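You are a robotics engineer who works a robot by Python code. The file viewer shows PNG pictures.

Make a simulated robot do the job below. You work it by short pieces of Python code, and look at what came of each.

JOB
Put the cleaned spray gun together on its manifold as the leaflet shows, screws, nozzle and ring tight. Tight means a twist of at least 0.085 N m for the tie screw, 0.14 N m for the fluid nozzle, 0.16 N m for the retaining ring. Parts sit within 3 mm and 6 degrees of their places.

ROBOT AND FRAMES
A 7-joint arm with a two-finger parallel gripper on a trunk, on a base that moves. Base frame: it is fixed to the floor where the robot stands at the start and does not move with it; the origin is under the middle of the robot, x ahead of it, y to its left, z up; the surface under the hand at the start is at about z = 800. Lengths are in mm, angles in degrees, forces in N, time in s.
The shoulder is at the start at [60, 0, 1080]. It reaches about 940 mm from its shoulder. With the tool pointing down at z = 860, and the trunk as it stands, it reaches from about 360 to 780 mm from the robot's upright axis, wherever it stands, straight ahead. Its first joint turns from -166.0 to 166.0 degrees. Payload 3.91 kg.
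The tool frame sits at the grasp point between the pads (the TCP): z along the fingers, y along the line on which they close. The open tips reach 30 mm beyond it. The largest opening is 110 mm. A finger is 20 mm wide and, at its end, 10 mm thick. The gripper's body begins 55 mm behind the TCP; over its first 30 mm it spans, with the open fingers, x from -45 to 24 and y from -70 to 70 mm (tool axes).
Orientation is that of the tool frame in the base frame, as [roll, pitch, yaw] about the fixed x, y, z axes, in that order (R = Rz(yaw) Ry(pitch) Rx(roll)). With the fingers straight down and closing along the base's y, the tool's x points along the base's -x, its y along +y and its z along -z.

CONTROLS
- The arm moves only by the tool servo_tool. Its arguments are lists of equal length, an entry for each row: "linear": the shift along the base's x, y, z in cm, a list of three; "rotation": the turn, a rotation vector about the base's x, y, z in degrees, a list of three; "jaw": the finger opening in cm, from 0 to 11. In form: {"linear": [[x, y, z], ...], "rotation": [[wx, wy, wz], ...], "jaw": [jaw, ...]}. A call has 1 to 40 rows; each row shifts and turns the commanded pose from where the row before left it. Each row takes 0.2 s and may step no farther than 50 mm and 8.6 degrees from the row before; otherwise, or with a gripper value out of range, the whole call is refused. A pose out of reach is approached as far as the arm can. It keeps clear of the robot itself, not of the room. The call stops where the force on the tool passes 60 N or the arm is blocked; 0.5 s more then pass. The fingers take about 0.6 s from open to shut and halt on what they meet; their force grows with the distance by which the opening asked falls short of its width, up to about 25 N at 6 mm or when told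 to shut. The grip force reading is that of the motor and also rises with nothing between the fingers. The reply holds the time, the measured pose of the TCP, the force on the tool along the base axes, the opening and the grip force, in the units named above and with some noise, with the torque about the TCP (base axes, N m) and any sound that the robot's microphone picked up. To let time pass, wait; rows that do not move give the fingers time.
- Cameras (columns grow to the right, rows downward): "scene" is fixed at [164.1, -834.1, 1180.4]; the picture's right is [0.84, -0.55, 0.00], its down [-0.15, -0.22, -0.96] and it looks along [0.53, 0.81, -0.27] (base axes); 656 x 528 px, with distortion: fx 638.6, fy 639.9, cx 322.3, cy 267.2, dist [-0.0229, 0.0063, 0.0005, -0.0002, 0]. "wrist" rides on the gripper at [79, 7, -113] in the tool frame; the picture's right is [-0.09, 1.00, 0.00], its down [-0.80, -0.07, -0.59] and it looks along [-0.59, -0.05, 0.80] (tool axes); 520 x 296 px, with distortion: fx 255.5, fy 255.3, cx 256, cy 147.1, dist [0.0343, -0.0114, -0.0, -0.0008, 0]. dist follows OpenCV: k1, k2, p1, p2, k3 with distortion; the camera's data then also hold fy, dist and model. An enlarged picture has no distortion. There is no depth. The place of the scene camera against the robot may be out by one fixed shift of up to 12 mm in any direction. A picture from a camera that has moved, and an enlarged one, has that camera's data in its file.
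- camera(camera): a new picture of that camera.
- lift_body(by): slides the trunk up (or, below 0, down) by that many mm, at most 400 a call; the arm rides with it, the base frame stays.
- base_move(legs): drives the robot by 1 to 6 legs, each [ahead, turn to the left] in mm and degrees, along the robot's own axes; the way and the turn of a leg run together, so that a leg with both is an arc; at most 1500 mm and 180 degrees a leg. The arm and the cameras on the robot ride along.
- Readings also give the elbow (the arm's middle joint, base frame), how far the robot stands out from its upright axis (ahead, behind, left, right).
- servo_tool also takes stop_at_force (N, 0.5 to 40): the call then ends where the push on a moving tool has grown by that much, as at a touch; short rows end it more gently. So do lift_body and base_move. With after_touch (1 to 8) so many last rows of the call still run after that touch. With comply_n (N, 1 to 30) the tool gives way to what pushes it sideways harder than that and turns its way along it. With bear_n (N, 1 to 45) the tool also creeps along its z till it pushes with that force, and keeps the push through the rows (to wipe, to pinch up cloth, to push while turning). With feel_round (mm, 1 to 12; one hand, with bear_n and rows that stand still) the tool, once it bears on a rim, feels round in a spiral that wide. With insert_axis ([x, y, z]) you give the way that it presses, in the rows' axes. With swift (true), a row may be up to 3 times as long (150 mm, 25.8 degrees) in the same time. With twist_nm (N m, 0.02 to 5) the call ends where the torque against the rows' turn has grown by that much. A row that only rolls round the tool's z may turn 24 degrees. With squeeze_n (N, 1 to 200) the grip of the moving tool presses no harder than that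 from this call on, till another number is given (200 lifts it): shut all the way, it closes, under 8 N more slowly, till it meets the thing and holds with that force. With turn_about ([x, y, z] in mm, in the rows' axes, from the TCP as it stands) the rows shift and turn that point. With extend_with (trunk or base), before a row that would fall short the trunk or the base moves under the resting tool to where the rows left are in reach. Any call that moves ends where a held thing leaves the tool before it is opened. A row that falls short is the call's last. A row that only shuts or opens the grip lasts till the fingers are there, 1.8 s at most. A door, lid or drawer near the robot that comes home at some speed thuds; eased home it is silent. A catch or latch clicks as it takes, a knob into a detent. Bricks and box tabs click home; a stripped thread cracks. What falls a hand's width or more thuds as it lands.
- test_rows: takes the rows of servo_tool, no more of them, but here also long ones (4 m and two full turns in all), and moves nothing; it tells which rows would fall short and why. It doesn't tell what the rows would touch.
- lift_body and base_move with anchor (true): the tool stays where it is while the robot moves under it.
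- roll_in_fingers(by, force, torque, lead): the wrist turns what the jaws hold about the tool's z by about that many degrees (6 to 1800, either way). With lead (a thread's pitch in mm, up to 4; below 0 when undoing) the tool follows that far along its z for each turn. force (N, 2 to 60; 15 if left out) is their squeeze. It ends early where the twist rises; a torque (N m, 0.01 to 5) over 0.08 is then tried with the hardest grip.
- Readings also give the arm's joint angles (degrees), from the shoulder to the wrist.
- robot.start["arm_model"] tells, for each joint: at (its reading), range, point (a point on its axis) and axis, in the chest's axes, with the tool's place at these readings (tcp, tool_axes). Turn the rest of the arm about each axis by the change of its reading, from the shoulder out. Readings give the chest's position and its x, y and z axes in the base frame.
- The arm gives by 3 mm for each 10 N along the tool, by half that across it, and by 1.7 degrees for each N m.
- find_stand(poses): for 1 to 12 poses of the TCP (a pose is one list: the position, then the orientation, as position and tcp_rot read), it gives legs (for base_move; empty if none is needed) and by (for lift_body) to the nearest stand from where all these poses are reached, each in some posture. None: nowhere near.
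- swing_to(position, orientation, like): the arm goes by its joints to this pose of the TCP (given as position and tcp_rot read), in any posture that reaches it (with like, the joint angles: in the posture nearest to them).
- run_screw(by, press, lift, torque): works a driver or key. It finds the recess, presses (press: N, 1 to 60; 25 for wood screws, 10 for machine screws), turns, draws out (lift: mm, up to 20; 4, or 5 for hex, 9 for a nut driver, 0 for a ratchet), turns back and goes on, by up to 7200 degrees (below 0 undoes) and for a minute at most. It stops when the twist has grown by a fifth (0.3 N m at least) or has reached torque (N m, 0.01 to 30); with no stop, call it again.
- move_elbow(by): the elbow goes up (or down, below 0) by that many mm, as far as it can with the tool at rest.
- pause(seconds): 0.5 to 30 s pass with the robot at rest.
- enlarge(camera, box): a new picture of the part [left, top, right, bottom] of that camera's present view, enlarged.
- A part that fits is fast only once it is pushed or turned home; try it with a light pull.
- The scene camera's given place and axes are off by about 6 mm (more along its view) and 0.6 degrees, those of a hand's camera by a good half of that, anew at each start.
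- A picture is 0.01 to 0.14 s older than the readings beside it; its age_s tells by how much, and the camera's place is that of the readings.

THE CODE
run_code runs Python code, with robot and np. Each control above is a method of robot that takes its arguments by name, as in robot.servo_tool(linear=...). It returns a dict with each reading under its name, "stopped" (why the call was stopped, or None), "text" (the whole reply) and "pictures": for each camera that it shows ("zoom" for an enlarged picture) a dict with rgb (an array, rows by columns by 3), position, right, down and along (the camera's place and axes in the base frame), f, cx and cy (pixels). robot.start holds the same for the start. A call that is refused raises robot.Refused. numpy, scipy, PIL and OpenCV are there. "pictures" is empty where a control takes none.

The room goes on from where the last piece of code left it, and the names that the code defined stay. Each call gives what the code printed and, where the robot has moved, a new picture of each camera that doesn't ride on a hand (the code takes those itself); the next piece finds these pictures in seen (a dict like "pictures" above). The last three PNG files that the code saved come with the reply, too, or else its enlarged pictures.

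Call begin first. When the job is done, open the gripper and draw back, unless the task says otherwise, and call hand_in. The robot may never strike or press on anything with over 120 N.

Request:
begin()

```text
The code runs in /workdir/runs/start0.
clock: 0.0
position: [409.4, 40.3, 1178.8]
tcp_rot: [-180.0, 0.0, 179.9]
force: [-0.1, 0.0, 0.3]
ft_torque: [-0.02, 0.0, 0.01]
width: 109.9
gripper_force: 0.0
joint angles: [2.4, -4.5, 8.5, 113.1, 0.7, 71.3, 5.8]
elbow: [67.8, 3.8, 1462.9]
trunk travel left (down, up): [-525.0, 85.0]
robot x, y, heading: [-3.3, 2.1, -0.1]
stands out: [455.0, 250.0, 258.0, 258.0]
chest position: [0.3, 1.2, 1080.8]
chest axes: [[1.0, 0.0, 0.0], [0.0, 1.0, -0.0001], [0.0, 0.0001, 1.0]]
at 0 s; pictures: scene
```

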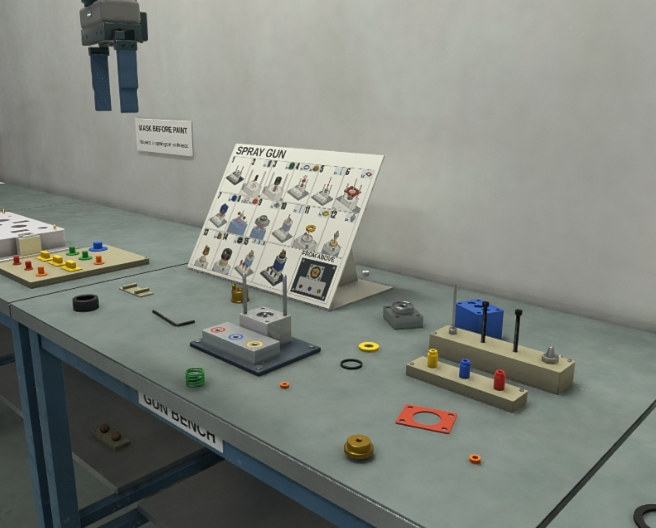

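```python
from PIL import Image
import cv2, json
def save(p,name):
    Image.fromarray(p['rgb'] if isinstance(p,dict) else p).save(name)
print(robot.start.keys())
print(robot.start['arm_model'])
r=robot.enlarge(camera='scene',box=[180,135,395,315]); save(r['pictures']['zoom'],'leaf.png')
print({k:v for k,v in r['pictures']['zoom'].items() if k!='rgb'}, r['pictures']['zoom']['rgb'].shape)
r=robot.camera(camera='wrist'); save(r['pictures']['wrist'],'w.png')
print({k:v for k,v in r['pictures']['wrist'].items() if k!='rgb'})
print(r['text'])
```

```text
dict_keys(['stopped', 'text', 'clock', 'position', 'tcp_rot', 'force', 'ft_torque', 'width', 'gripper_force', 'joint angles', 'elbow', 'trunk travel left (down, up)', 'robot x, y, heading', 'stands out', 'chest position', 'chest axes', 'pictures', 'arm_model'])
{'at': [2.41, -4.46, 8.49, 113.14, 0.69, 71.27, 5.84], 'range': [[-164.0, 164.0], [-84.0, 118.0], [-147.0, 147.0], [2.0, 147.0], [-164.0, 164.0], [-115.0, 115.0], [-172.0, 172.0]], 'point': [[60.0, -0.1, -159.9], [60.0, -0.1, 0.1], [51.1, 0.3, 113.7], [67.9, 5.1, 381.8], [185.5, 17.6, 381.7], [409.7, 40.5, 305.3], [409.7, 40.5, 235.3]], 'axis': [[0.0, 0.0001, -1.0], [0.042, 0.9991, 0.0001], [-0.0777, 0.0032, 0.997], [-0.1055, 0.9944, -0.0114], [0.9422, 0.0963, -0.321], [-0.1016, 0.9948, 0.0001], [0.0, 0.0001, -1.0]], 'slides': [False, False, False, False, False, False, False], 'tcp': [409.7, 40.5, 100.3], 'tool_axes': [[-1.0, 0.0001, 0.0], [0.0001, 1.0, 0.0001], [0.0, 0.0001, -1.0]]}
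{'position': array([ 164.1, -834.1, 1180.4]), 'right': array([ 0.8367, -0.5477,  0.    ]), 'down': array([-0.1451, -0.2217, -0.9642]), 'along': array([ 0.5281,  0.8068, -0.265 ]), 'f': 1871.8, 'cx': 430.2, 'cy': 387.5, 'age_s': 0.044} (527, 656, 3)
{'position': array([ 331.7,   47.1, 1293.7]), 'right': array([8.770e-02, 9.961e-01, 8.000e-04]), 'down': array([ 0.8007, -0.071 ,  0.5949]), 'along': array([ 0.5926, -0.0515, -0.8038]), 'f': 255.5, 'cx': 256.0, 'cy': 147.1, 'fy': 255.3, 'dist': array([ 0.0343, -0.0114, -0.    , -0.0008,  0.    ]), 'model': 'radial', 'age_s': 0.022}
taken
at 0 s; pictures: leaf.png, w.png
```

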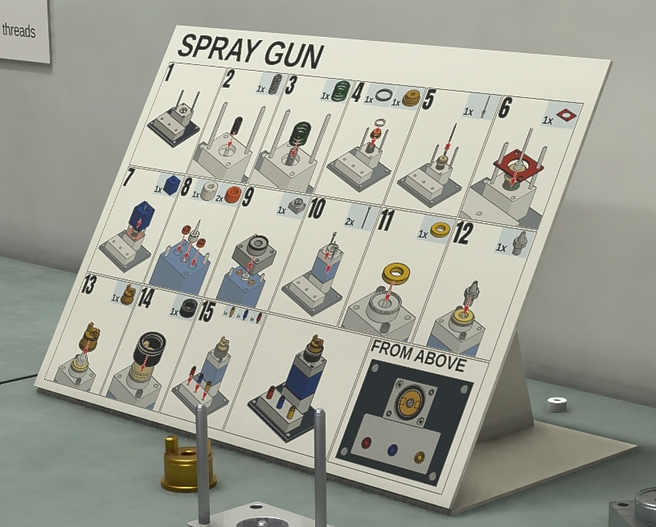

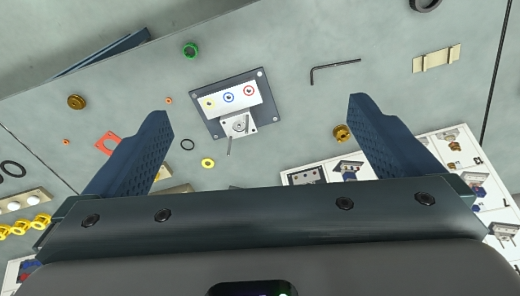

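```python
def zoom(cam,box,name=None):
    r=robot.enlarge(camera=cam,box=[float(b) for b in box]); p=r['pictures']['zoom']
    if name: save(p,name)
    return p
zoom('scene',[215,150,305,222],'a.png')
zoom('scene',[290,155,380,227],'b.png')
zoom('scene',[200,195,290,267],'c.png')
```

```text
at 0 s; pictures: a.png, b.png, c.png
```

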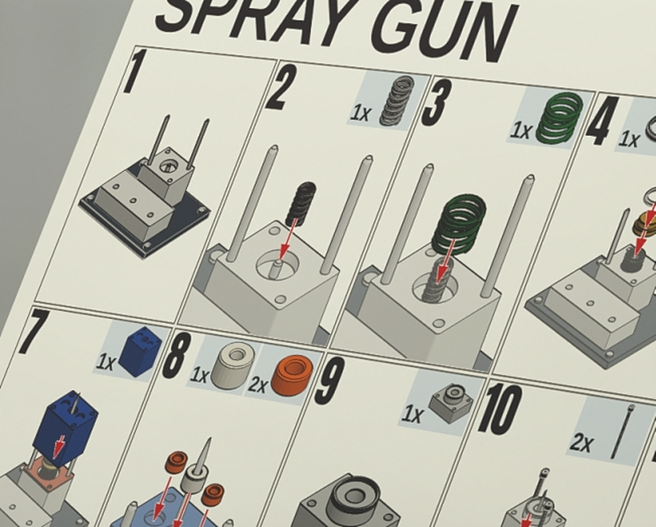

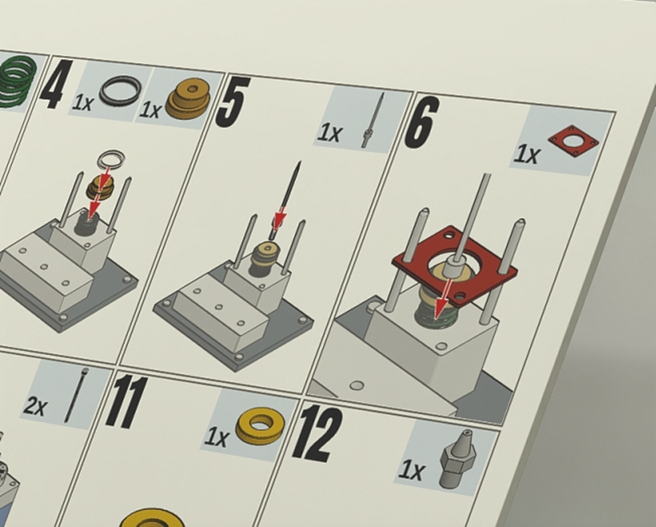

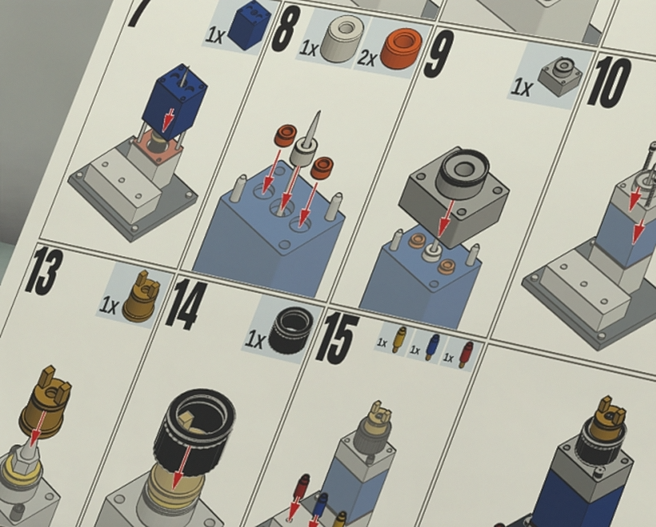

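```python
zoom('scene',[275,195,365,267],'a.png')
zoom('scene',[185,222,275,294],'b.png')
zoom('scene',[255,235,345,307],'c.png')
```

```text
at 0 s; pictures: a.png, b.png, c.png
```

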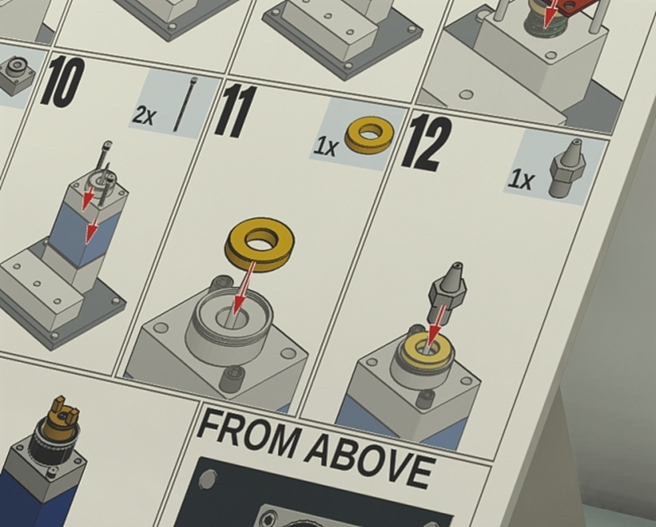

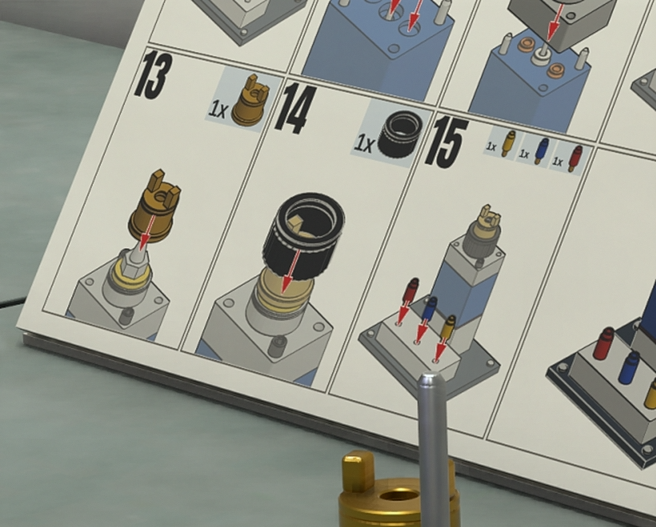

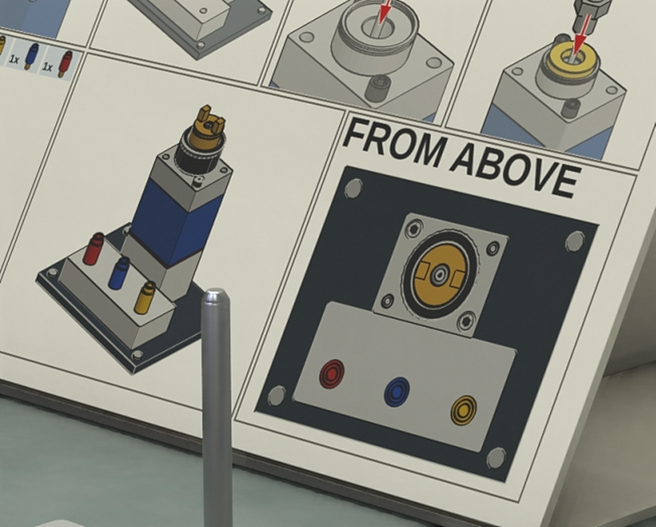

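```python
zoom('scene',[175,265,335,393],'a.png')
zoom('scene',[395,275,585,427],'b.png')
zoom('scene',[55,250,215,378],'c.png')
```

```text
at 0 s; pictures: a.png, b.png, c.png
```

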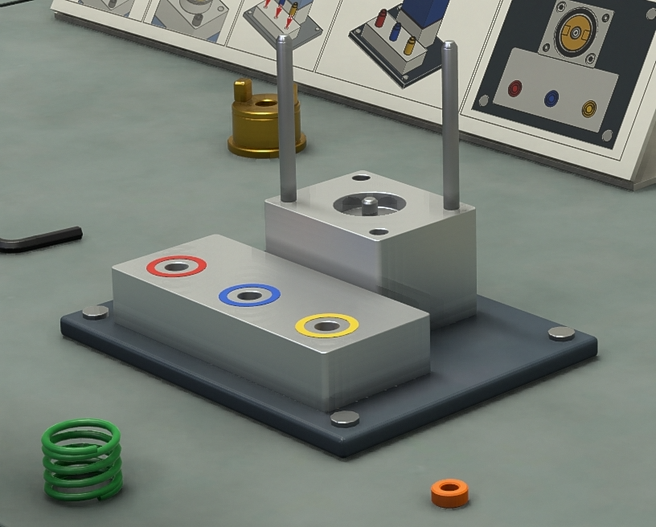

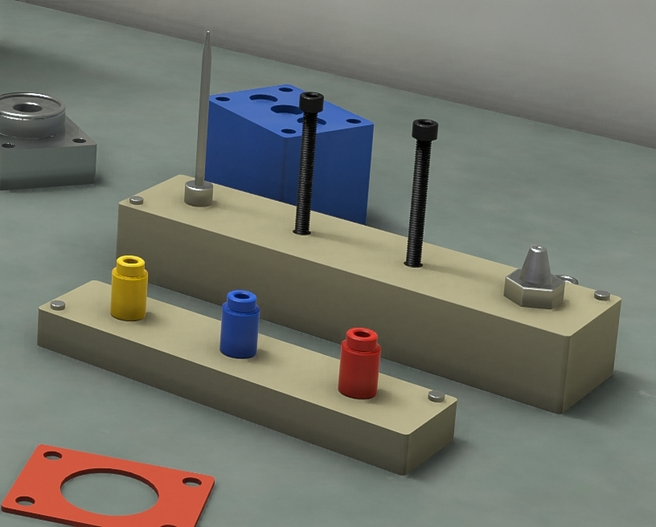

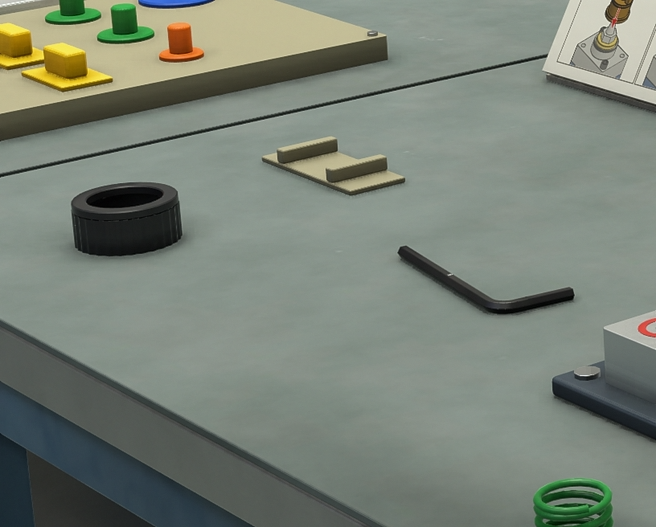

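```python
zoom('scene',[325,255,465,383],'a.png')
zoom('scene',[330,380,500,500],'b.png')
zoom('wrist',[160,20,320,180],'c.png')
```

```text
at 0 s; pictures: a.png, b.png, c.png
```

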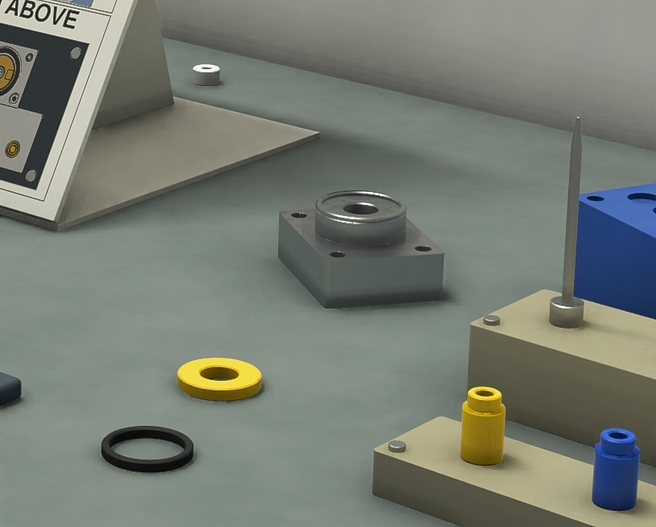

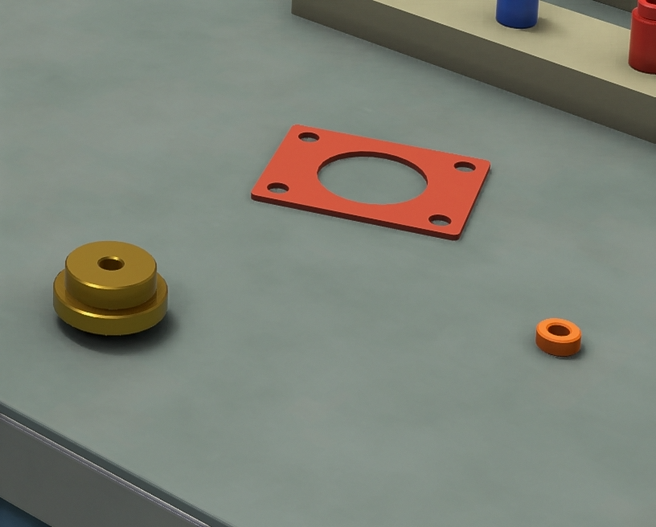

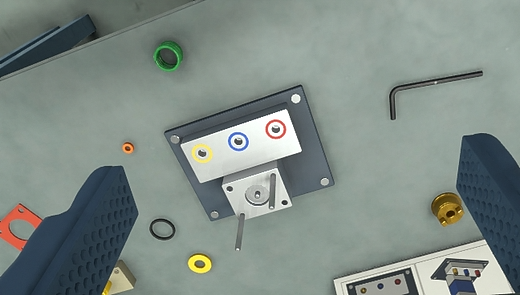

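```python
import time
from scipy.spatial.transform import Rotation as Rot
np.set_printoptions(precision=2,suppress=True,linewidth=160)
def ray(p,u,v):
    fx=p['f']; fy=p.get('fy',fx)
    if 'dist' in p and p['dist'] is not None:
        K=np.array([[fx,0,p['cx']],[0,fy,p['cy']],[0,0,1.]])
        x,y=cv2.undistortPoints(np.array([[[u,v]]],float),K,np.array(p['dist'],float))[0,0]
    else:
        x=(u-p['cx'])/fx; y=(v-p['cy'])/fy
    d=np.array(p['right'])*x+np.array(p['down'])*y+np.array(p['along'])
    return np.array(p['position'],float),d/np.linalg.norm(d)
def onz(p,u,v,z):
    o,d=ray(p,u,v); return o+d*(z-o[2])/d[2]
def proj(p,P):
    P=np.array(P,float); q=P-np.array(p['position'])
    x=q@p['right']; y=q@p['down']; z=q@p['along']; x=x/z;y=y/z
    if 'dist' in p and p['dist'] is not None:
        k1,k2,p1,p2,k3=p['dist']; r2=x*x+y*y; s=1+k1*r2+k2*r2*r2+k3*r2**3
        x,y=x*s+2*p1*x*y+p2*(r2+2*x*x), y*s+p1*(r2+2*y*y)+2*p2*x*y
    return np.stack([p['f']*x+p['cx'],p.get('fy',p['f'])*y+p['cy']],-1)
def tri(obs):
    A=np.zeros((3,3));b=np.zeros(3)
    rs=[ray(*o) for o in obs]
    for o,d in rs:
        M=np.eye(3)-np.outer(d,d);A+=M;b+=M@o
    P=np.linalg.solve(A,b)
    return P,[round(float(np.linalg.norm(np.cross(P-o,d))),2) for o,d in rs]
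S0=robot.start['pictures']['scene']
W0=robot.camera(camera='wrist')['pictures']['wrist']
pts={'green':(195,385),'or1':(285,386),'or2':(475,460),'piston':(359,452),'gasket':(427,419),'oring':(351,365),'yel':(369,348),'head':(403,322),'white':(366,274),'cap':(240,300),'ring':(86,307),'key':(177,324),'rest':(136,292),'blue':(480,335)}
for k,(u,v) in pts.items(): print(k,onz(S0,u,v,800))
print(tri([(S0,285,385),(W0,168.5,100.5)]),tri([(S0,351,364),(W0,187.5,144)]),tri([(S0,369,346),(W0,208,163)]),tri([(S0,475,458),(W0,66,141)]))
```

```text
green [451.39 -82.03 800.  ]
or1 [ 551.48 -150.89  800.  ]
or2 [ 632.46 -418.08  800.  ]
piston [ 537.81 -336.72  800.  ]
gasket [ 649.96 -322.75  800.  ]
oring [ 665.44 -143.92  800.  ]
yel [ 725.66 -107.57  800.  ]
head [844.2  -47.74 800.  ]
white [970.97 225.87 800.  ]
cap [663.51 213.64 800.  ]
ring [408.18 331.67 800.  ]
key [516.26 155.11 800.  ]
rest [513.76 371.36 800.  ]
blue [ 909.46 -163.18  800.  ]
(array([ 552.43, -154.33,  804.43]), [2.96, 2.96]) (array([ 667.69, -143.7 ,  802.58]), [2.3, 2.3]) (array([ 728.24, -106.81,  804.2 ]), [2.34, 2.34]) (array([ 634.78, -417.65,  803.11]), [2.15, 2.15])
at 0 s; pictures: none, as the robot has not moved
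```

```python
last=dict(robot.start)
def Rof(r): return Rot.from_euler('xyz',r,degrees=True)
def upd(r):
    global last
    if 'position' in r: last=r
    return r
def brief(r=None):
    r=r or last
    print('t',r.get('clock'),'pos',r['position'],'rot',r['tcp_rot'],'F',r['force'],'T',r['ft_torque'],'w',r['width'],'g',r['gripper_force'],'stop:',r['stopped'])
JAW=11.0
def Rdown(yaw=0,tilt=0,side=0):
    # yaw 0: closing along base y, camera on robot side. tilt>0: fingers point away from the camera side
    return Rot.from_euler('z',yaw,degrees=True)*Rot.from_euler('y',-tilt,degrees=True)*Rot.from_euler('x',side,degrees=True)*Rof([180,0,180])
def rows_to(pos,R=None,step=40,astep=8,frm=None):
    p0=np.array((frm or last)['position']);R0=Rof((frm or last)['tcp_rot'])
    d=np.array(pos,float)-p0
    w=np.zeros(3) if R is None else (R*R0.inv()).as_rotvec(degrees=True)
    n=int(max(1,np.ceil(np.linalg.norm(d)/step),np.ceil(np.linalg.norm(w)/astep)))
    return [list(map(float,d/n/10))]*n,[list(map(float,w/n))]*n
def goto(pos,R=None,jaw=None,step=40,astep=8,hold=0,**kw):
    global JAW
    if jaw is not None: JAW=jaw
    L,Wv=rows_to(pos,R,step,astep)
    L=L+[[0,0,0]]*hold;Wv=Wv+[[0,0,0]]*hold
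    while L:
        r=upd(robot.servo_tool(linear=L[:40],rotation=Wv[:40],jaw=[JAW]*len(L[:40]),**kw))
        L=L[40:];Wv=Wv[40:]
        if r['stopped']: print('STOPPED',r['stopped']);break
    return r
def wpic(name=None):
    p=robot.camera(camera='wrist')['pictures']['wrist']
    if name: save(cv2.resize(p['rgb'],None,fx=2,fy=2,interpolation=cv2.INTER_CUBIC),name)
    return p
r=goto([600,-200,1100],Rdown(-20));print(r['text']);V1=wpic('a.png')
for i in range(4): brief(upd(robot.pause(seconds=0.5)))
```

```text
clock: 2.1
position: [601.3, -197.6, 1103.5]
tcp_rot: [-180.0, 0.1, 160.1]
force: [0.0, -0.4, 0.4]
ft_torque: [-0.04, -0.01, 0.01]
width: 109.9
gripper_force: 0.1
joint angles: [17.6, 31.8, -3.9, 76.8, 2.1, 71.4, -1.6]
elbow: [281.2, -76.7, 1383.3]
joints allow a turn about the tool's z of: [210.0, -200.0]
trunk travel left (down, up): [-525.0, 85.0]
robot x, y, heading: [-3.3, 2.1, -0.1]
stands out: [651.0, 250.0, 258.0, 268.0]
chest position: [-0.2, 1.4, 1080.9]
chest axes: [[1.0, -0.0001, 0.0005], [0.0001, 1.0, -0.0003], [-0.0005, 0.0003, 1.0]]
t 2.7 pos [601.7, -197.4, 1103.1] rot [-179.9, 0.2, 160.1] F [0.0, 0.4, -0.2] T [0.03, 0.01, 0.01] w 109.9 g 0.1 stop: None
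t 3.2 pos [601.7, -197.4, 1103.1] rot [-179.9, 0.2, 160.1] F [0.4, 0.2, -0.3] T [0.02, -0.03, -0.03] w 109.9 g 0.0 stop: None
t 3.7 pos [601.7, -197.4, 1103.1] rot [-179.9, 0.2, 160.1] F [0.1, 0.1, -0.2] T [-0.02, 0.0, -0.01] w 109.9 g 0.1 stop: None
t 4.2 pos [601.7, -197.4, 1103.1] rot [-179.9, 0.2, 160.1] F [-0.5, 0.4, 0.1] T [0.01, 0.04, 0.0] w 109.9 g 0.1 stop: None
at 4 s; pictures: scene, a.png
```

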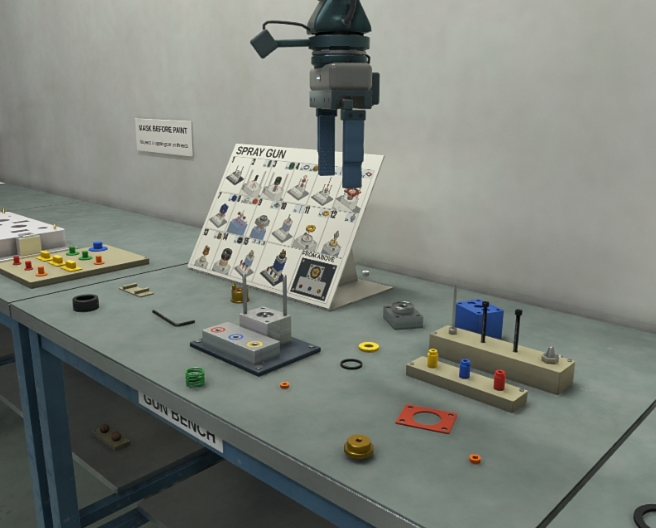

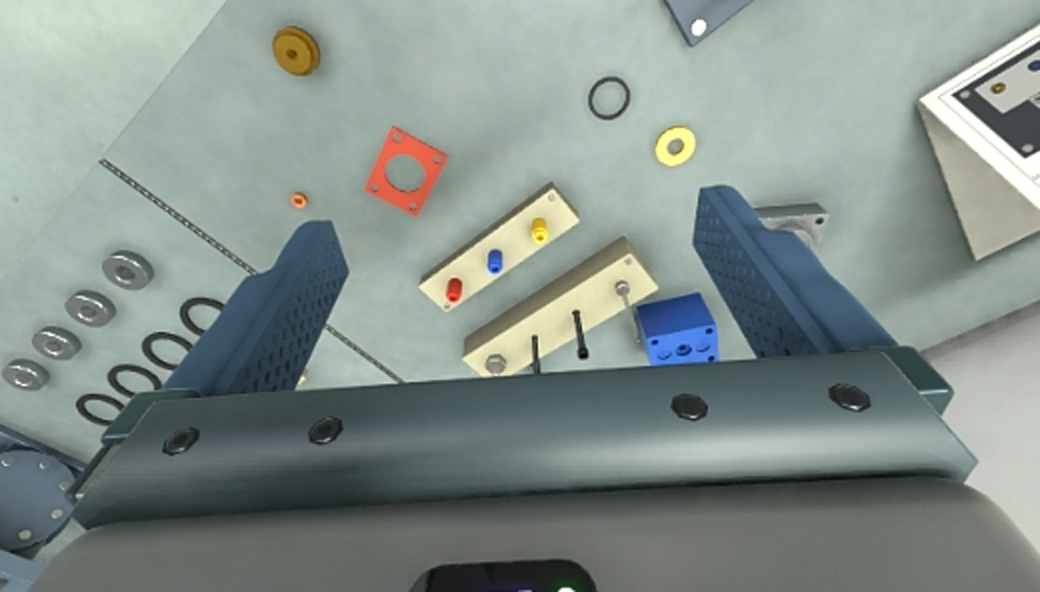

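```python
print('edge',onz(S0,15,305,800),onz(S0,440,524,800))
print(onz(V1,110,2,800),onz(V1,52,80,800))
r=goto([760,-230,1080],Rdown(0,25));brief();V2=wpic('a.png')
r=goto([760,-230,1080],Rdown(0,25));brief()
zoom('wrist',[150,0,370,150],'b.png')
```

```text
edge [299.87 415.89 800.  ] [ 527.69 -475.38  800.  ]
[ 490.8  -373.68  800.  ] [ 537.79 -544.19  800.  ]
t 5.8 pos [758.2, -229.2, 1077.3] rot [-180.0, 24.7, 179.9] F [0.0, -0.1, 0.7] T [0.01, 0.01, -0.02] w 109.9 g 0.1 stop: None
t 6.2 pos [759.6, -231.1, 1080.3] rot [-180.0, 24.7, 179.9] F [-0.2, 0.7, -0.5] T [0.01, 0.01, 0.01] w 109.9 g 0.1 stop: None
at 6 s; pictures: scene, a.png, b.png
```

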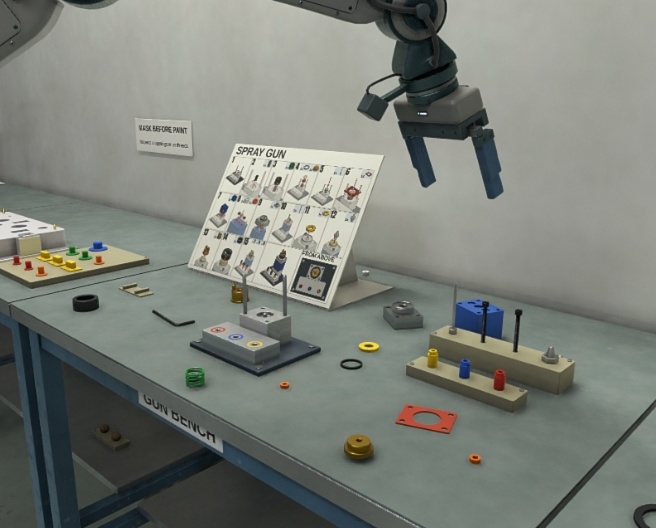

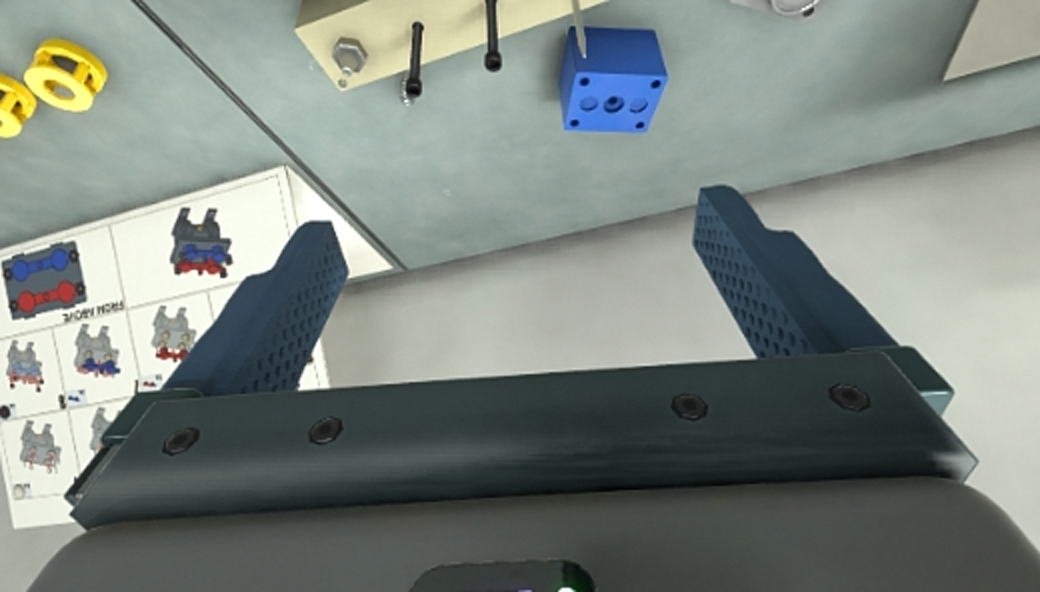

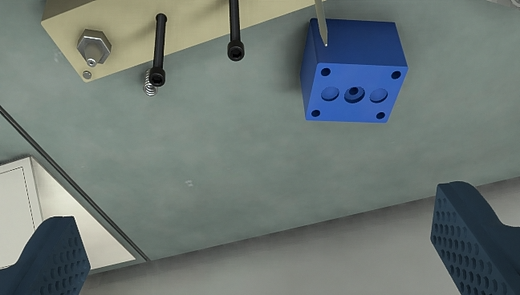

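```python
def camrel(p,r=None):
    r=r or last
    R=Rof(r['tcp_rot']); 
    return R.inv().apply(p['position']-np.array(r['position'])), R.inv().apply(p['along']), R.inv().apply(p['right'])
for i in range(3):
    brief(upd(robot.pause(seconds=0.5))); print(camrel(wpic()), last['chest position'])
r=goto([560,-20,1040],Rdown(15));brief();print(camrel(wpic()))
for i in range(3):
    brief(upd(robot.pause(seconds=0.5))); print(camrel(wpic()), last['chest position'])
t=time.time(); p=zoom('wrist',[200,20,330,94],'b.png'); print(time.time()-t, {k:v for k,v in p.items() if k!='rgb'})
p=wpic('a.png');print({k:v for k,v in p.items() if k!='rgb'})
```

```text
t 6.7 pos [759.4, -231.0, 1080.3] rot [-180.0, 24.7, 179.9] F [0.0, -0.2, -0.9] T [0.03, 0.03, 0.0] w 109.9 g 0.1 stop: None
(array([  76.67,    6.  , -113.08]), array([-0.59, -0.05,  0.81]), array([-0.09,  1.  , -0.  ])) [0.4, 1.1, 1080.8]
t 7.2 pos [759.4, -231.0, 1080.3] rot [-180.0, 24.7, 179.9] F [0.3, -0.6, 0.5] T [0.0, -0.01, 0.01] w 109.9 g 0.1 stop: None
(array([  76.67,    6.1 , -113.08]), array([-0.59, -0.05,  0.81]), array([-0.09,  1.  , -0.  ])) [0.4, 1.1, 1080.8]
t 7.7 pos [759.4, -231.0, 1080.3] rot [-180.0, 24.7, 179.9] F [0.4, 0.5, -0.2] T [-0.02, -0.02, -0.01] w 109.9 g 0.1 stop: None
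(array([  76.67,    6.1 , -113.08]), array([-0.59, -0.05,  0.81]), array([-0.09,  1.  , -0.  ])) [0.4, 1.1, 1080.8]
t 9.8 pos [560.7, -21.2, 1042.1] rot [180.0, 0.7, -165.1] F [0.0, -0.3, 0.0] T [0.01, -0.01, 0.02] w 109.9 g 0.0 stop: None
(array([  79.39,    6.8 , -113.38]), array([-0.59, -0.05,  0.8 ]), array([-0.09,  1.  , -0.  ]))
t 10.3 pos [561.1, -21.5, 1041.9] rot [179.7, 0.6, -165.0] F [-0.1, -0.1, 0.3] T [0.0, 0.0, 0.0] w 109.9 g 0.1 stop: None
(array([  78.55,    7.06, -114.19]), array([-0.59, -0.05,  0.8 ]), array([-0.09,  1.  , -0.  ])) [0.4, 1.2, 1080.8]
t 10.8 pos [561.1, -21.5, 1041.9] rot [179.7, 0.6, -165.0] F [-0.3, -0.3, -0.8] T [0.0, 0.01, 0.01] w 109.9 g 0.1 stop: None
(array([  78.55,    7.06, -114.19]), array([-0.59, -0.05,  0.8 ]), array([-0.09,  1.  , -0.  ])) [0.4, 1.2, 1080.8]
t 11.3 pos [561.1, -21.5, 1041.9] rot [179.7, 0.6, -165.0] F [-0.3, 0.3, 0.3] T [0.01, 0.03, 0.0] w 109.9 g 0.2 stop: None
(array([  78.55,    7.06, -114.19]), array([-0.59, -0.05,  0.8 ]), array([-0.09,  1.  , -0.  ])) [0.4, 1.2, 1080.8]
0.34262609481811523 {'position': array([ 482.4,  -35.9, 1155.3]), 'right': array([-0.17,  0.98,  0.01]), 'down': array([0.79, 0.13, 0.6 ]), 'along': array([ 0.59,  0.11, -0.8 ]), 'f': 1025.6, 'cx': 223.7, 'cy': 507.1, 'age_s': 0.028}
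{'position': array([ 482.4,  -35.9, 1155.3]), 'right': array([-0.17,  0.98,  0.01]), 'down': array([0.79, 0.13, 0.6 ]), 'along': array([ 0.59,  0.11, -0.8 ]), 'f': 255.5, 'cx': 256.0, 'cy': 147.1, 'fy': 255.3, 'dist': array([ 0.03, -0.01, -0.  , -0.  ,  0.  ]), 'model': 'radial', 'age_s': 0.028}
at 11 s; pictures: scene, b.png, a.png
```

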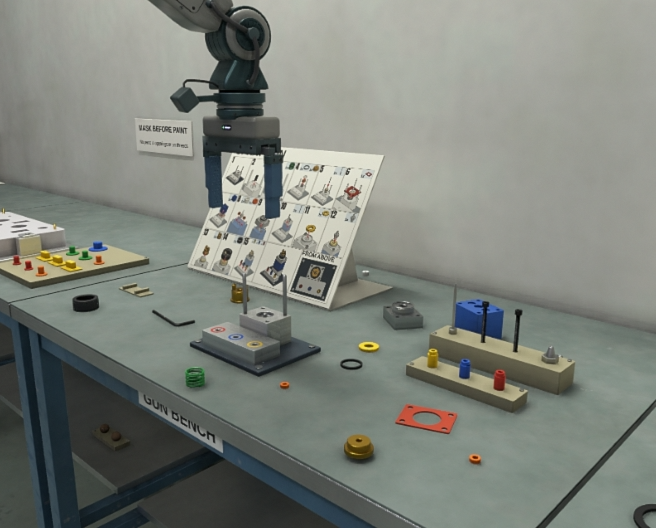

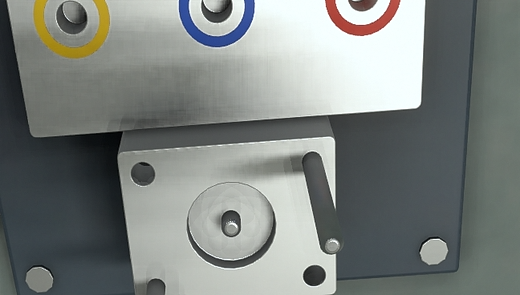

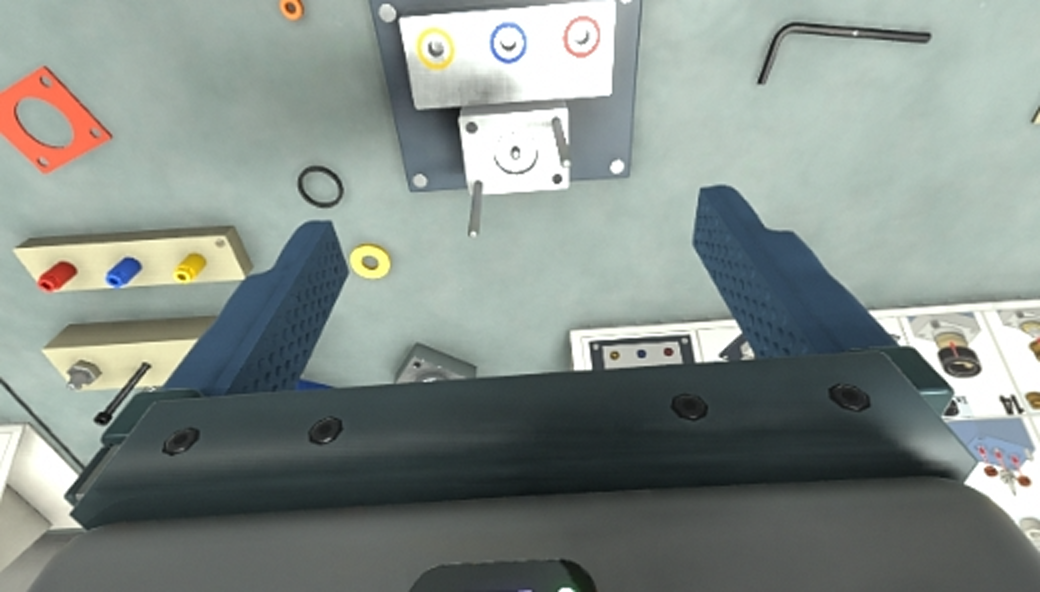

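```python
def zoom_at(cam,ref,P,half,name=None):
    u,v=proj(ref,P); H,Wd=ref['rgb'].shape[:2]
    hw=half;hh=half*H/Wd
    u=np.clip(u,hw,Wd-hw);v=np.clip(v,hh,H-hh)
    return zoom(cam,[u-hw,v-hh,u+hw,v+hh],name)
def rays(p,uv):
    uv=np.asarray(uv,float).reshape(-1,2)
    fx=p['f']; fy=p.get('fy',fx)
    if 'dist' in p and p['dist'] is not None:
        K=np.array([[fx,0,p['cx']],[0,fy,p['cy']],[0,0,1.]])
        xy=cv2.undistortPoints(uv[:,None,:],K,np.array(p['dist'],float))[:,0]
    else: xy=np.c_[(uv[:,0]-p['cx'])/fx,(uv[:,1]-p['cy'])/fy]
    d=xy[:,:1]*p['right']+xy[:,1:]*p['down']+p['along']
    return d/np.linalg.norm(d,axis=1,keepdims=True)
def onzs(p,uv,z):
    d=rays(p,uv);o=np.array(p['position']); return o+d*((z-o[2])/d[:,2:])
def fitcirc(xy):
    keep=np.ones(len(xy),bool)
    for it in range(4):
        A=np.c_[2*xy[keep],np.ones(keep.sum())];b=(xy[keep]**2).sum(1)
        s=np.linalg.lstsq(A,b,rcond=None)[0];c=s[:2];rad=np.sqrt(s[2]+c@c)
        e=np.linalg.norm(xy-c,axis=1)-rad; sd=e[keep].std(); keep=abs(e)<2.5*sd+1e-6
    return c,rad,sd
def colmask(rgb,col):
    f=cv2.GaussianBlur(rgb,(0,0),1).astype(float);R,G,B=f[...,0],f[...,1],f[...,2]
    s={'red':R-(G+B)/2,'blue':B-(R+G)/2,'yellow':(R+G)/2-B,'orange':R-B,'green':G-(R+B)/2}[col]
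    return s
def ringfind(p,P,col,rad=8):
    s=colmask(p['rgb'],col)
    c=proj(p,P); pr=rad*p['f']/np.linalg.norm(P-p['position'])
    yy,xx=np.mgrid[:s.shape[0],:s.shape[1]]
    m=(xx-c[0])**2+(yy-c[1])**2<(pr*2.0)**2
    th=(np.percentile(s[m],97)+np.percentile(s[m],40))/2
    b=((s>th)&m).astype(np.uint8)
    cs,_=cv2.findContours(b,cv2.RETR_EXTERNAL,cv2.CHAIN_APPROX_NONE)
    k=max(cs,key=cv2.contourArea)[:,0].astype(float)
    Q=onzs(p,k,P[2]);cc,rr,sd=fitcirc(Q[:,:2])
    return proj(p,[cc[0],cc[1],P[2]]),rr,sd
p=wpic()
RG={}
for col,(u,v),(us,vs) in [('yellow',(218,24),(254.8,344.6)),('blue',(254,21.3),(235.8,337.2)),('red',(291,18.2),(218,330.2))]:
    RG[col]=tri([(p,u,v),(S0,us,vs)]);print(RG[col]);RG[col]=RG[col][0]
CAL=[]
def calview():
    upd(robot.pause(seconds=0.6)); ref=wpic(); out={}
    for col,P in RG.items():
        u,v=proj(ref,P)
        if not(15<u<505 and 12<v<170): continue
        z=zoom_at('wrist',ref,P,44)
        uv,rr,sd=ringfind(z,P,col)
        out[col]=((uv[0]-z['cx'])/z['f'],(uv[1]-z['cy'])/z['f'],rr,sd)
    CAL.append(dict(cam={k:ref[k] for k in('position','right','down','along')},pos=last['position'],rot=last['tcp_rot'],obs=out,j=last['joint angles']))
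    print(last['position'],last['tcp_rot'],camrel(ref)[0],{k:np.round(v[2:],2) for k,v in out.items()})
calview()
M=RG['blue']
for dx,dy,z,yaw,tilt in [(-30,0,980,15,0),(-20,40,1000,15,0),(0,-50,1000,15,0),(0,0,1000,60,0),(0,0,1000,105,0),(0,0,1000,-30,0),(0,0,1000,-75,0),(-60,-20,1000,15,-15),(-100,-20,980,15,15)]:
    goto([M[0]+dx,M[1]+dy,z],Rdown(yaw,tilt));calview()
```

```text
(array([552.9 , -65.22, 830.27]), [1.38, 1.38])
(array([542.64, -24.54, 830.31]), [1.55, 1.55])
(array([532.43,  16.72, 830.08]), [1.35, 1.35])
[561.1, -21.5, 1041.9] [179.7, 0.6, -165.0] [  78.55    7.06 -114.19] {'yellow': array([10.94,  0.05]), 'blue': array([10.89,  0.06]), 'red': array([10.9 ,  0.05])}
[511.5, -22.2, 979.3] [-179.9, -0.1, -165.0] [  76.35    7.68 -113.78] {'yellow': array([10.95,  0.05]), 'blue': array([10.97,  0.06]), 'red': array([10.95,  0.05])}
[525.4, 13.6, 998.8] [-180.0, -0.1, -164.9] [  78.78    8.57 -113.26] {'yellow': array([10.94,  0.06]), 'blue': array([10.94,  0.05]), 'red': array([10.92,  0.05])}
[541.8, -76.1, 999.4] [-180.0, -0.1, -164.9] [  77.34    7.76 -116.77] {'yellow': array([10.97,  0.05]), 'blue': array([10.93,  0.05]), 'red': array([10.94,  0.05])}
[542.5, -24.7, 1003.4] [-179.9, -0.1, -119.9] [  78.07    7.05 -112.58] {'yellow': array([10.91,  0.04]), 'blue': array([10.87,  0.05]), 'red': array([10.87,  0.05])}
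[541.3, -24.0, 998.7] [179.8, 0.1, -75.0] [  77.16    7.25 -114.01] {'blue': array([10.87,  0.08]), 'red': array([10.91,  0.06])}
[542.7, -24.7, 999.3] [180.0, 0.1, 149.8] [  76.54    8.79 -113.93] {'yellow': array([10.94,  0.05]), 'blue': array([10.92,  0.05]), 'red': array([10.84,  0.12])}
[543.2, -23.6, 1000.7] [-179.9, 0.2, 105.0] [  78.09    8.61 -115.59] {'yellow': array([11.  ,  0.06]), 'blue': array([10.97,  0.05])}
[484.7, -44.3, 998.0] [180.0, -14.9, -164.9] [  78.87    7.9  -115.4 ] {'yellow': array([10.97,  0.06]), 'blue': array([10.96,  0.06]), 'red': array([10.94,  0.06])}
[441.2, -46.1, 980.3] [-179.9, 14.7, -165.0] [  77.22    7.95 -113.21] {'yellow': array([11.05,  0.07]), 'blue': array([11.01,  0.07]), 'red': array([11.  ,  0.07])}
at 33 s; pictures: scene, 101_zoom.png, 102_zoom.png, 103_zoom.png
```

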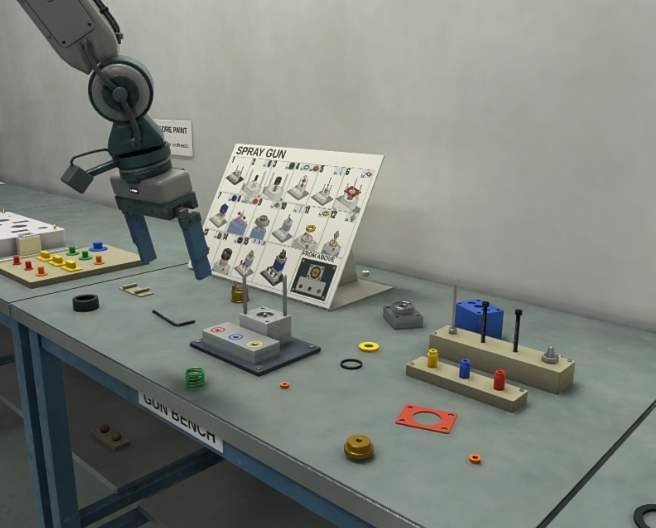

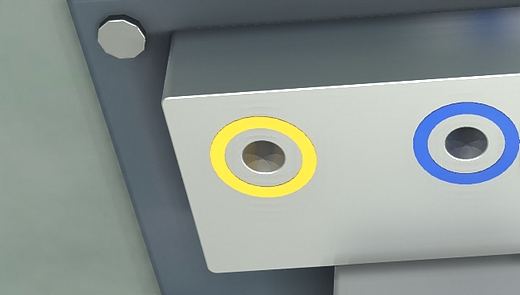

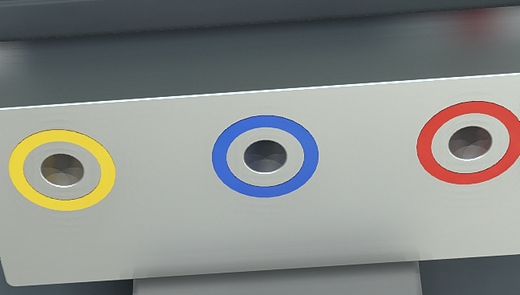

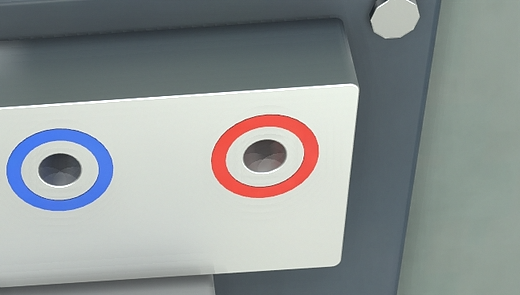

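```python
from scipy.optimize import least_squares
def camR(c):
    Mx=np.c_[c['right'],c['down'],c['along']]; return Rot.from_matrix(Mx)
Rm0=Rot.from_matrix(np.array([Rof(c['rot']).inv().as_matrix()@camR(c['cam']).as_matrix() for c in CAL])).mean()
tm0=np.mean([Rof(c['rot']).inv().apply(c['cam']['position']-np.array(c['pos'])) for c in CAL],0)
print(tm0,Rm0.as_matrix().round(4))
cols=['yellow','blue','red']
def res(x,mode):
    out=[]
    dR=Rot.from_rotvec(x[:3],degrees=True);dt=x[3:6]
    for c in CAL:
        if mode=='A': R=camR(c['cam']);t=c['cam']['position']
        else: R=Rof(c['rot'])*Rm0;t=np.array(c['pos'])+Rof(c['rot']).apply(tm0)
        t=t+R.apply(dt);R=R*dR
        for k,o in c['obs'].items():
            P=x[6+3*cols.index(k):9+3*cols.index(k)]
            q=R.inv().apply(P-t); out+= [q[0]-o[0]*q[2],q[1]-o[1]*q[2]]
    return np.r_[out,x[3:6]*0.02]
for mode in 'AB':
    s=least_squares(res,np.r_[np.zeros(6),np.concatenate([RG[k] for k in cols])],args=(mode,))
    print(mode,s.x,np.sqrt((s.fun**2).mean()));print(s.fun)
    if mode=='A': sA=s
```

```text
[  77.7     7.86 -114.27] [[-0.09 -0.8  -0.59]
 [ 1.   -0.07 -0.05]
 [ 0.   -0.59  0.8 ]]
A [  0.33   0.33   0.51  -3.86  -2.28   2.13 551.2  -66.78 829.34 540.95 -25.92 830.17 530.85  14.65 830.84] 0.4730683618846507
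[ 0.36 -0.32  0.5  -0.43  0.4  -0.41 -0.15 -0.63  0.09 -0.59  0.12 -0.55 -0.78 -0.11 -0.6  -0.18 -0.58 -0.18 -0.5   0.41 -0.54  0.37 -0.79  0.34  0.25  0.82
  0.52  0.91  0.61  0.88 -0.38 -0.64 -0.27 -0.56  0.17  0.03  0.18 -0.06  0.16 -0.03  0.21  0.15  0.01  0.47  1.03  0.02  1.   -0.03  0.74 -0.1  -0.73 -0.09
 -0.5   0.13 -0.52  0.37 -0.08 -0.05  0.04]
B [  2.17  -0.23   0.43  -0.94   6.35   4.98 550.35 -66.81 829.01 540.4  -26.11 829.38 530.58  14.71 829.26] 0.6008661625263124
[ 0.43 -0.36  0.09 -0.47 -0.16 -0.42  0.13 -0.17 -0.01 -0.15 -0.04 -0.17 -0.73 -1.62 -0.86 -1.6  -0.85 -1.54 -0.83  0.44 -0.85  0.49 -0.84  0.52  0.13  0.21
 -0.22  0.09 -0.38  0.22 -0.31  0.6  -0.36  0.81  0.71  1.04  0.48  0.86  0.28  0.8   0.18  0.07  0.08 -0.15  0.63  0.12  0.88  0.08  1.2   0.01  0.41  0.18
  0.37  0.15  0.42 -0.01 -0.02  0.13  0.1 ]
at 33 s; pictures: none, as the robot has not moved
```

```python
def mosaic(cam,box,scale,name=None):
    # stitched undistorted picture; box in pixels of the full picture
    H,Wd=(296,520) if cam=='wrist' else (528,656)
    tw,th=Wd/scale,H/scale
    nx=int(np.ceil((box[2]-box[0])/(tw*0.93)));ny=int(np.ceil((box[3]-box[1])/(th*0.93)))
    xs=np.linspace(box[0],box[2]-tw,nx) if nx>1 else [np.clip((box[0]+box[2]-tw)/2,0,Wd-tw)]
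    ys=np.linspace(box[1],box[3]-th,ny) if ny>1 else [np.clip((box[1]+box[3]-th)/2,0,H-th)]
    T=[zoom(cam,[x,y,x+tw,y+th]) for y in ys for x in xs]
    f=np.mean([t['f'] for t in T])
    x0=min(-t['cx']/t['f'] for t in T);y0=min(-t['cy']/t['f'] for t in T)
    x1=max((t['rgb'].shape[1]-1-t['cx'])/t['f'] for t in T);y1=max((t['rgb'].shape[0]-1-t['cy'])/t['f'] for t in T)
    Wo,Ho=int((x1-x0)*f)+1,int((y1-y0)*f)+1;cx,cy=-x0*f,-y0*f
    acc=np.zeros((Ho,Wo,3));ws=np.zeros((Ho,Wo))
    for t in T:
        s=f/t['f'];A=np.array([[s,0,cx-s*t['cx']],[0,s,cy-s*t['cy']]])
        h,w=t['rgb'].shape[:2];yy,xx=np.mgrid[:h,:w]
        wt=(np.minimum(np.minimum(xx,w-1-xx),np.minimum(yy,h-1-yy))+0.01).astype(np.float32)
        im=cv2.warpAffine(t['rgb'].astype(np.float32),A,(Wo,Ho),flags=cv2.INTER_CUBIC,borderMode=cv2.BORDER_REPLICATE);ww=cv2.warpAffine(wt,A,(Wo,Ho))
        acc+=im*ww[...,None];ws+=ww
    out={k:T[0][k] for k in('position','right','down','along')}
    out.update(rgb=np.clip(acc/np.maximum(ws,1e-6)[...,None],0,255).astype(np.uint8),f=f,cx=cx,cy=cy)
    if name: save(out,name)
    return out
goto([540,-20,985],Rdown(14));upd(robot.pause(seconds=0.6));brief()
MA=mosaic('wrist',[140,0,380,150],4,'a.png')
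goto([540,-20,985],Rdown(14),jaw=2.0,hold=5);brief()
MB=mosaic('wrist',[190,50,330,200],5,'b.png')
zoom('scene',[170,180,280,290],'c.png');
```

```text
t 35.1 pos [538.9, -18.7, 984.3] rot [179.9, 0.1, -166.1] F [-0.4, 0.1, -0.5] T [0.02, -0.02, 0.0] w 109.9 g 0.1 stop: None
t 36.3 pos [539.3, -19.8, 986.2] rot [179.9, 0.1, -166.1] F [0.6, 0.0, 0.4] T [0.01, -0.01, -0.01] w 20.3 g 0.0 stop: None
at 36 s; pictures: scene, a.png, b.png, c.png
```

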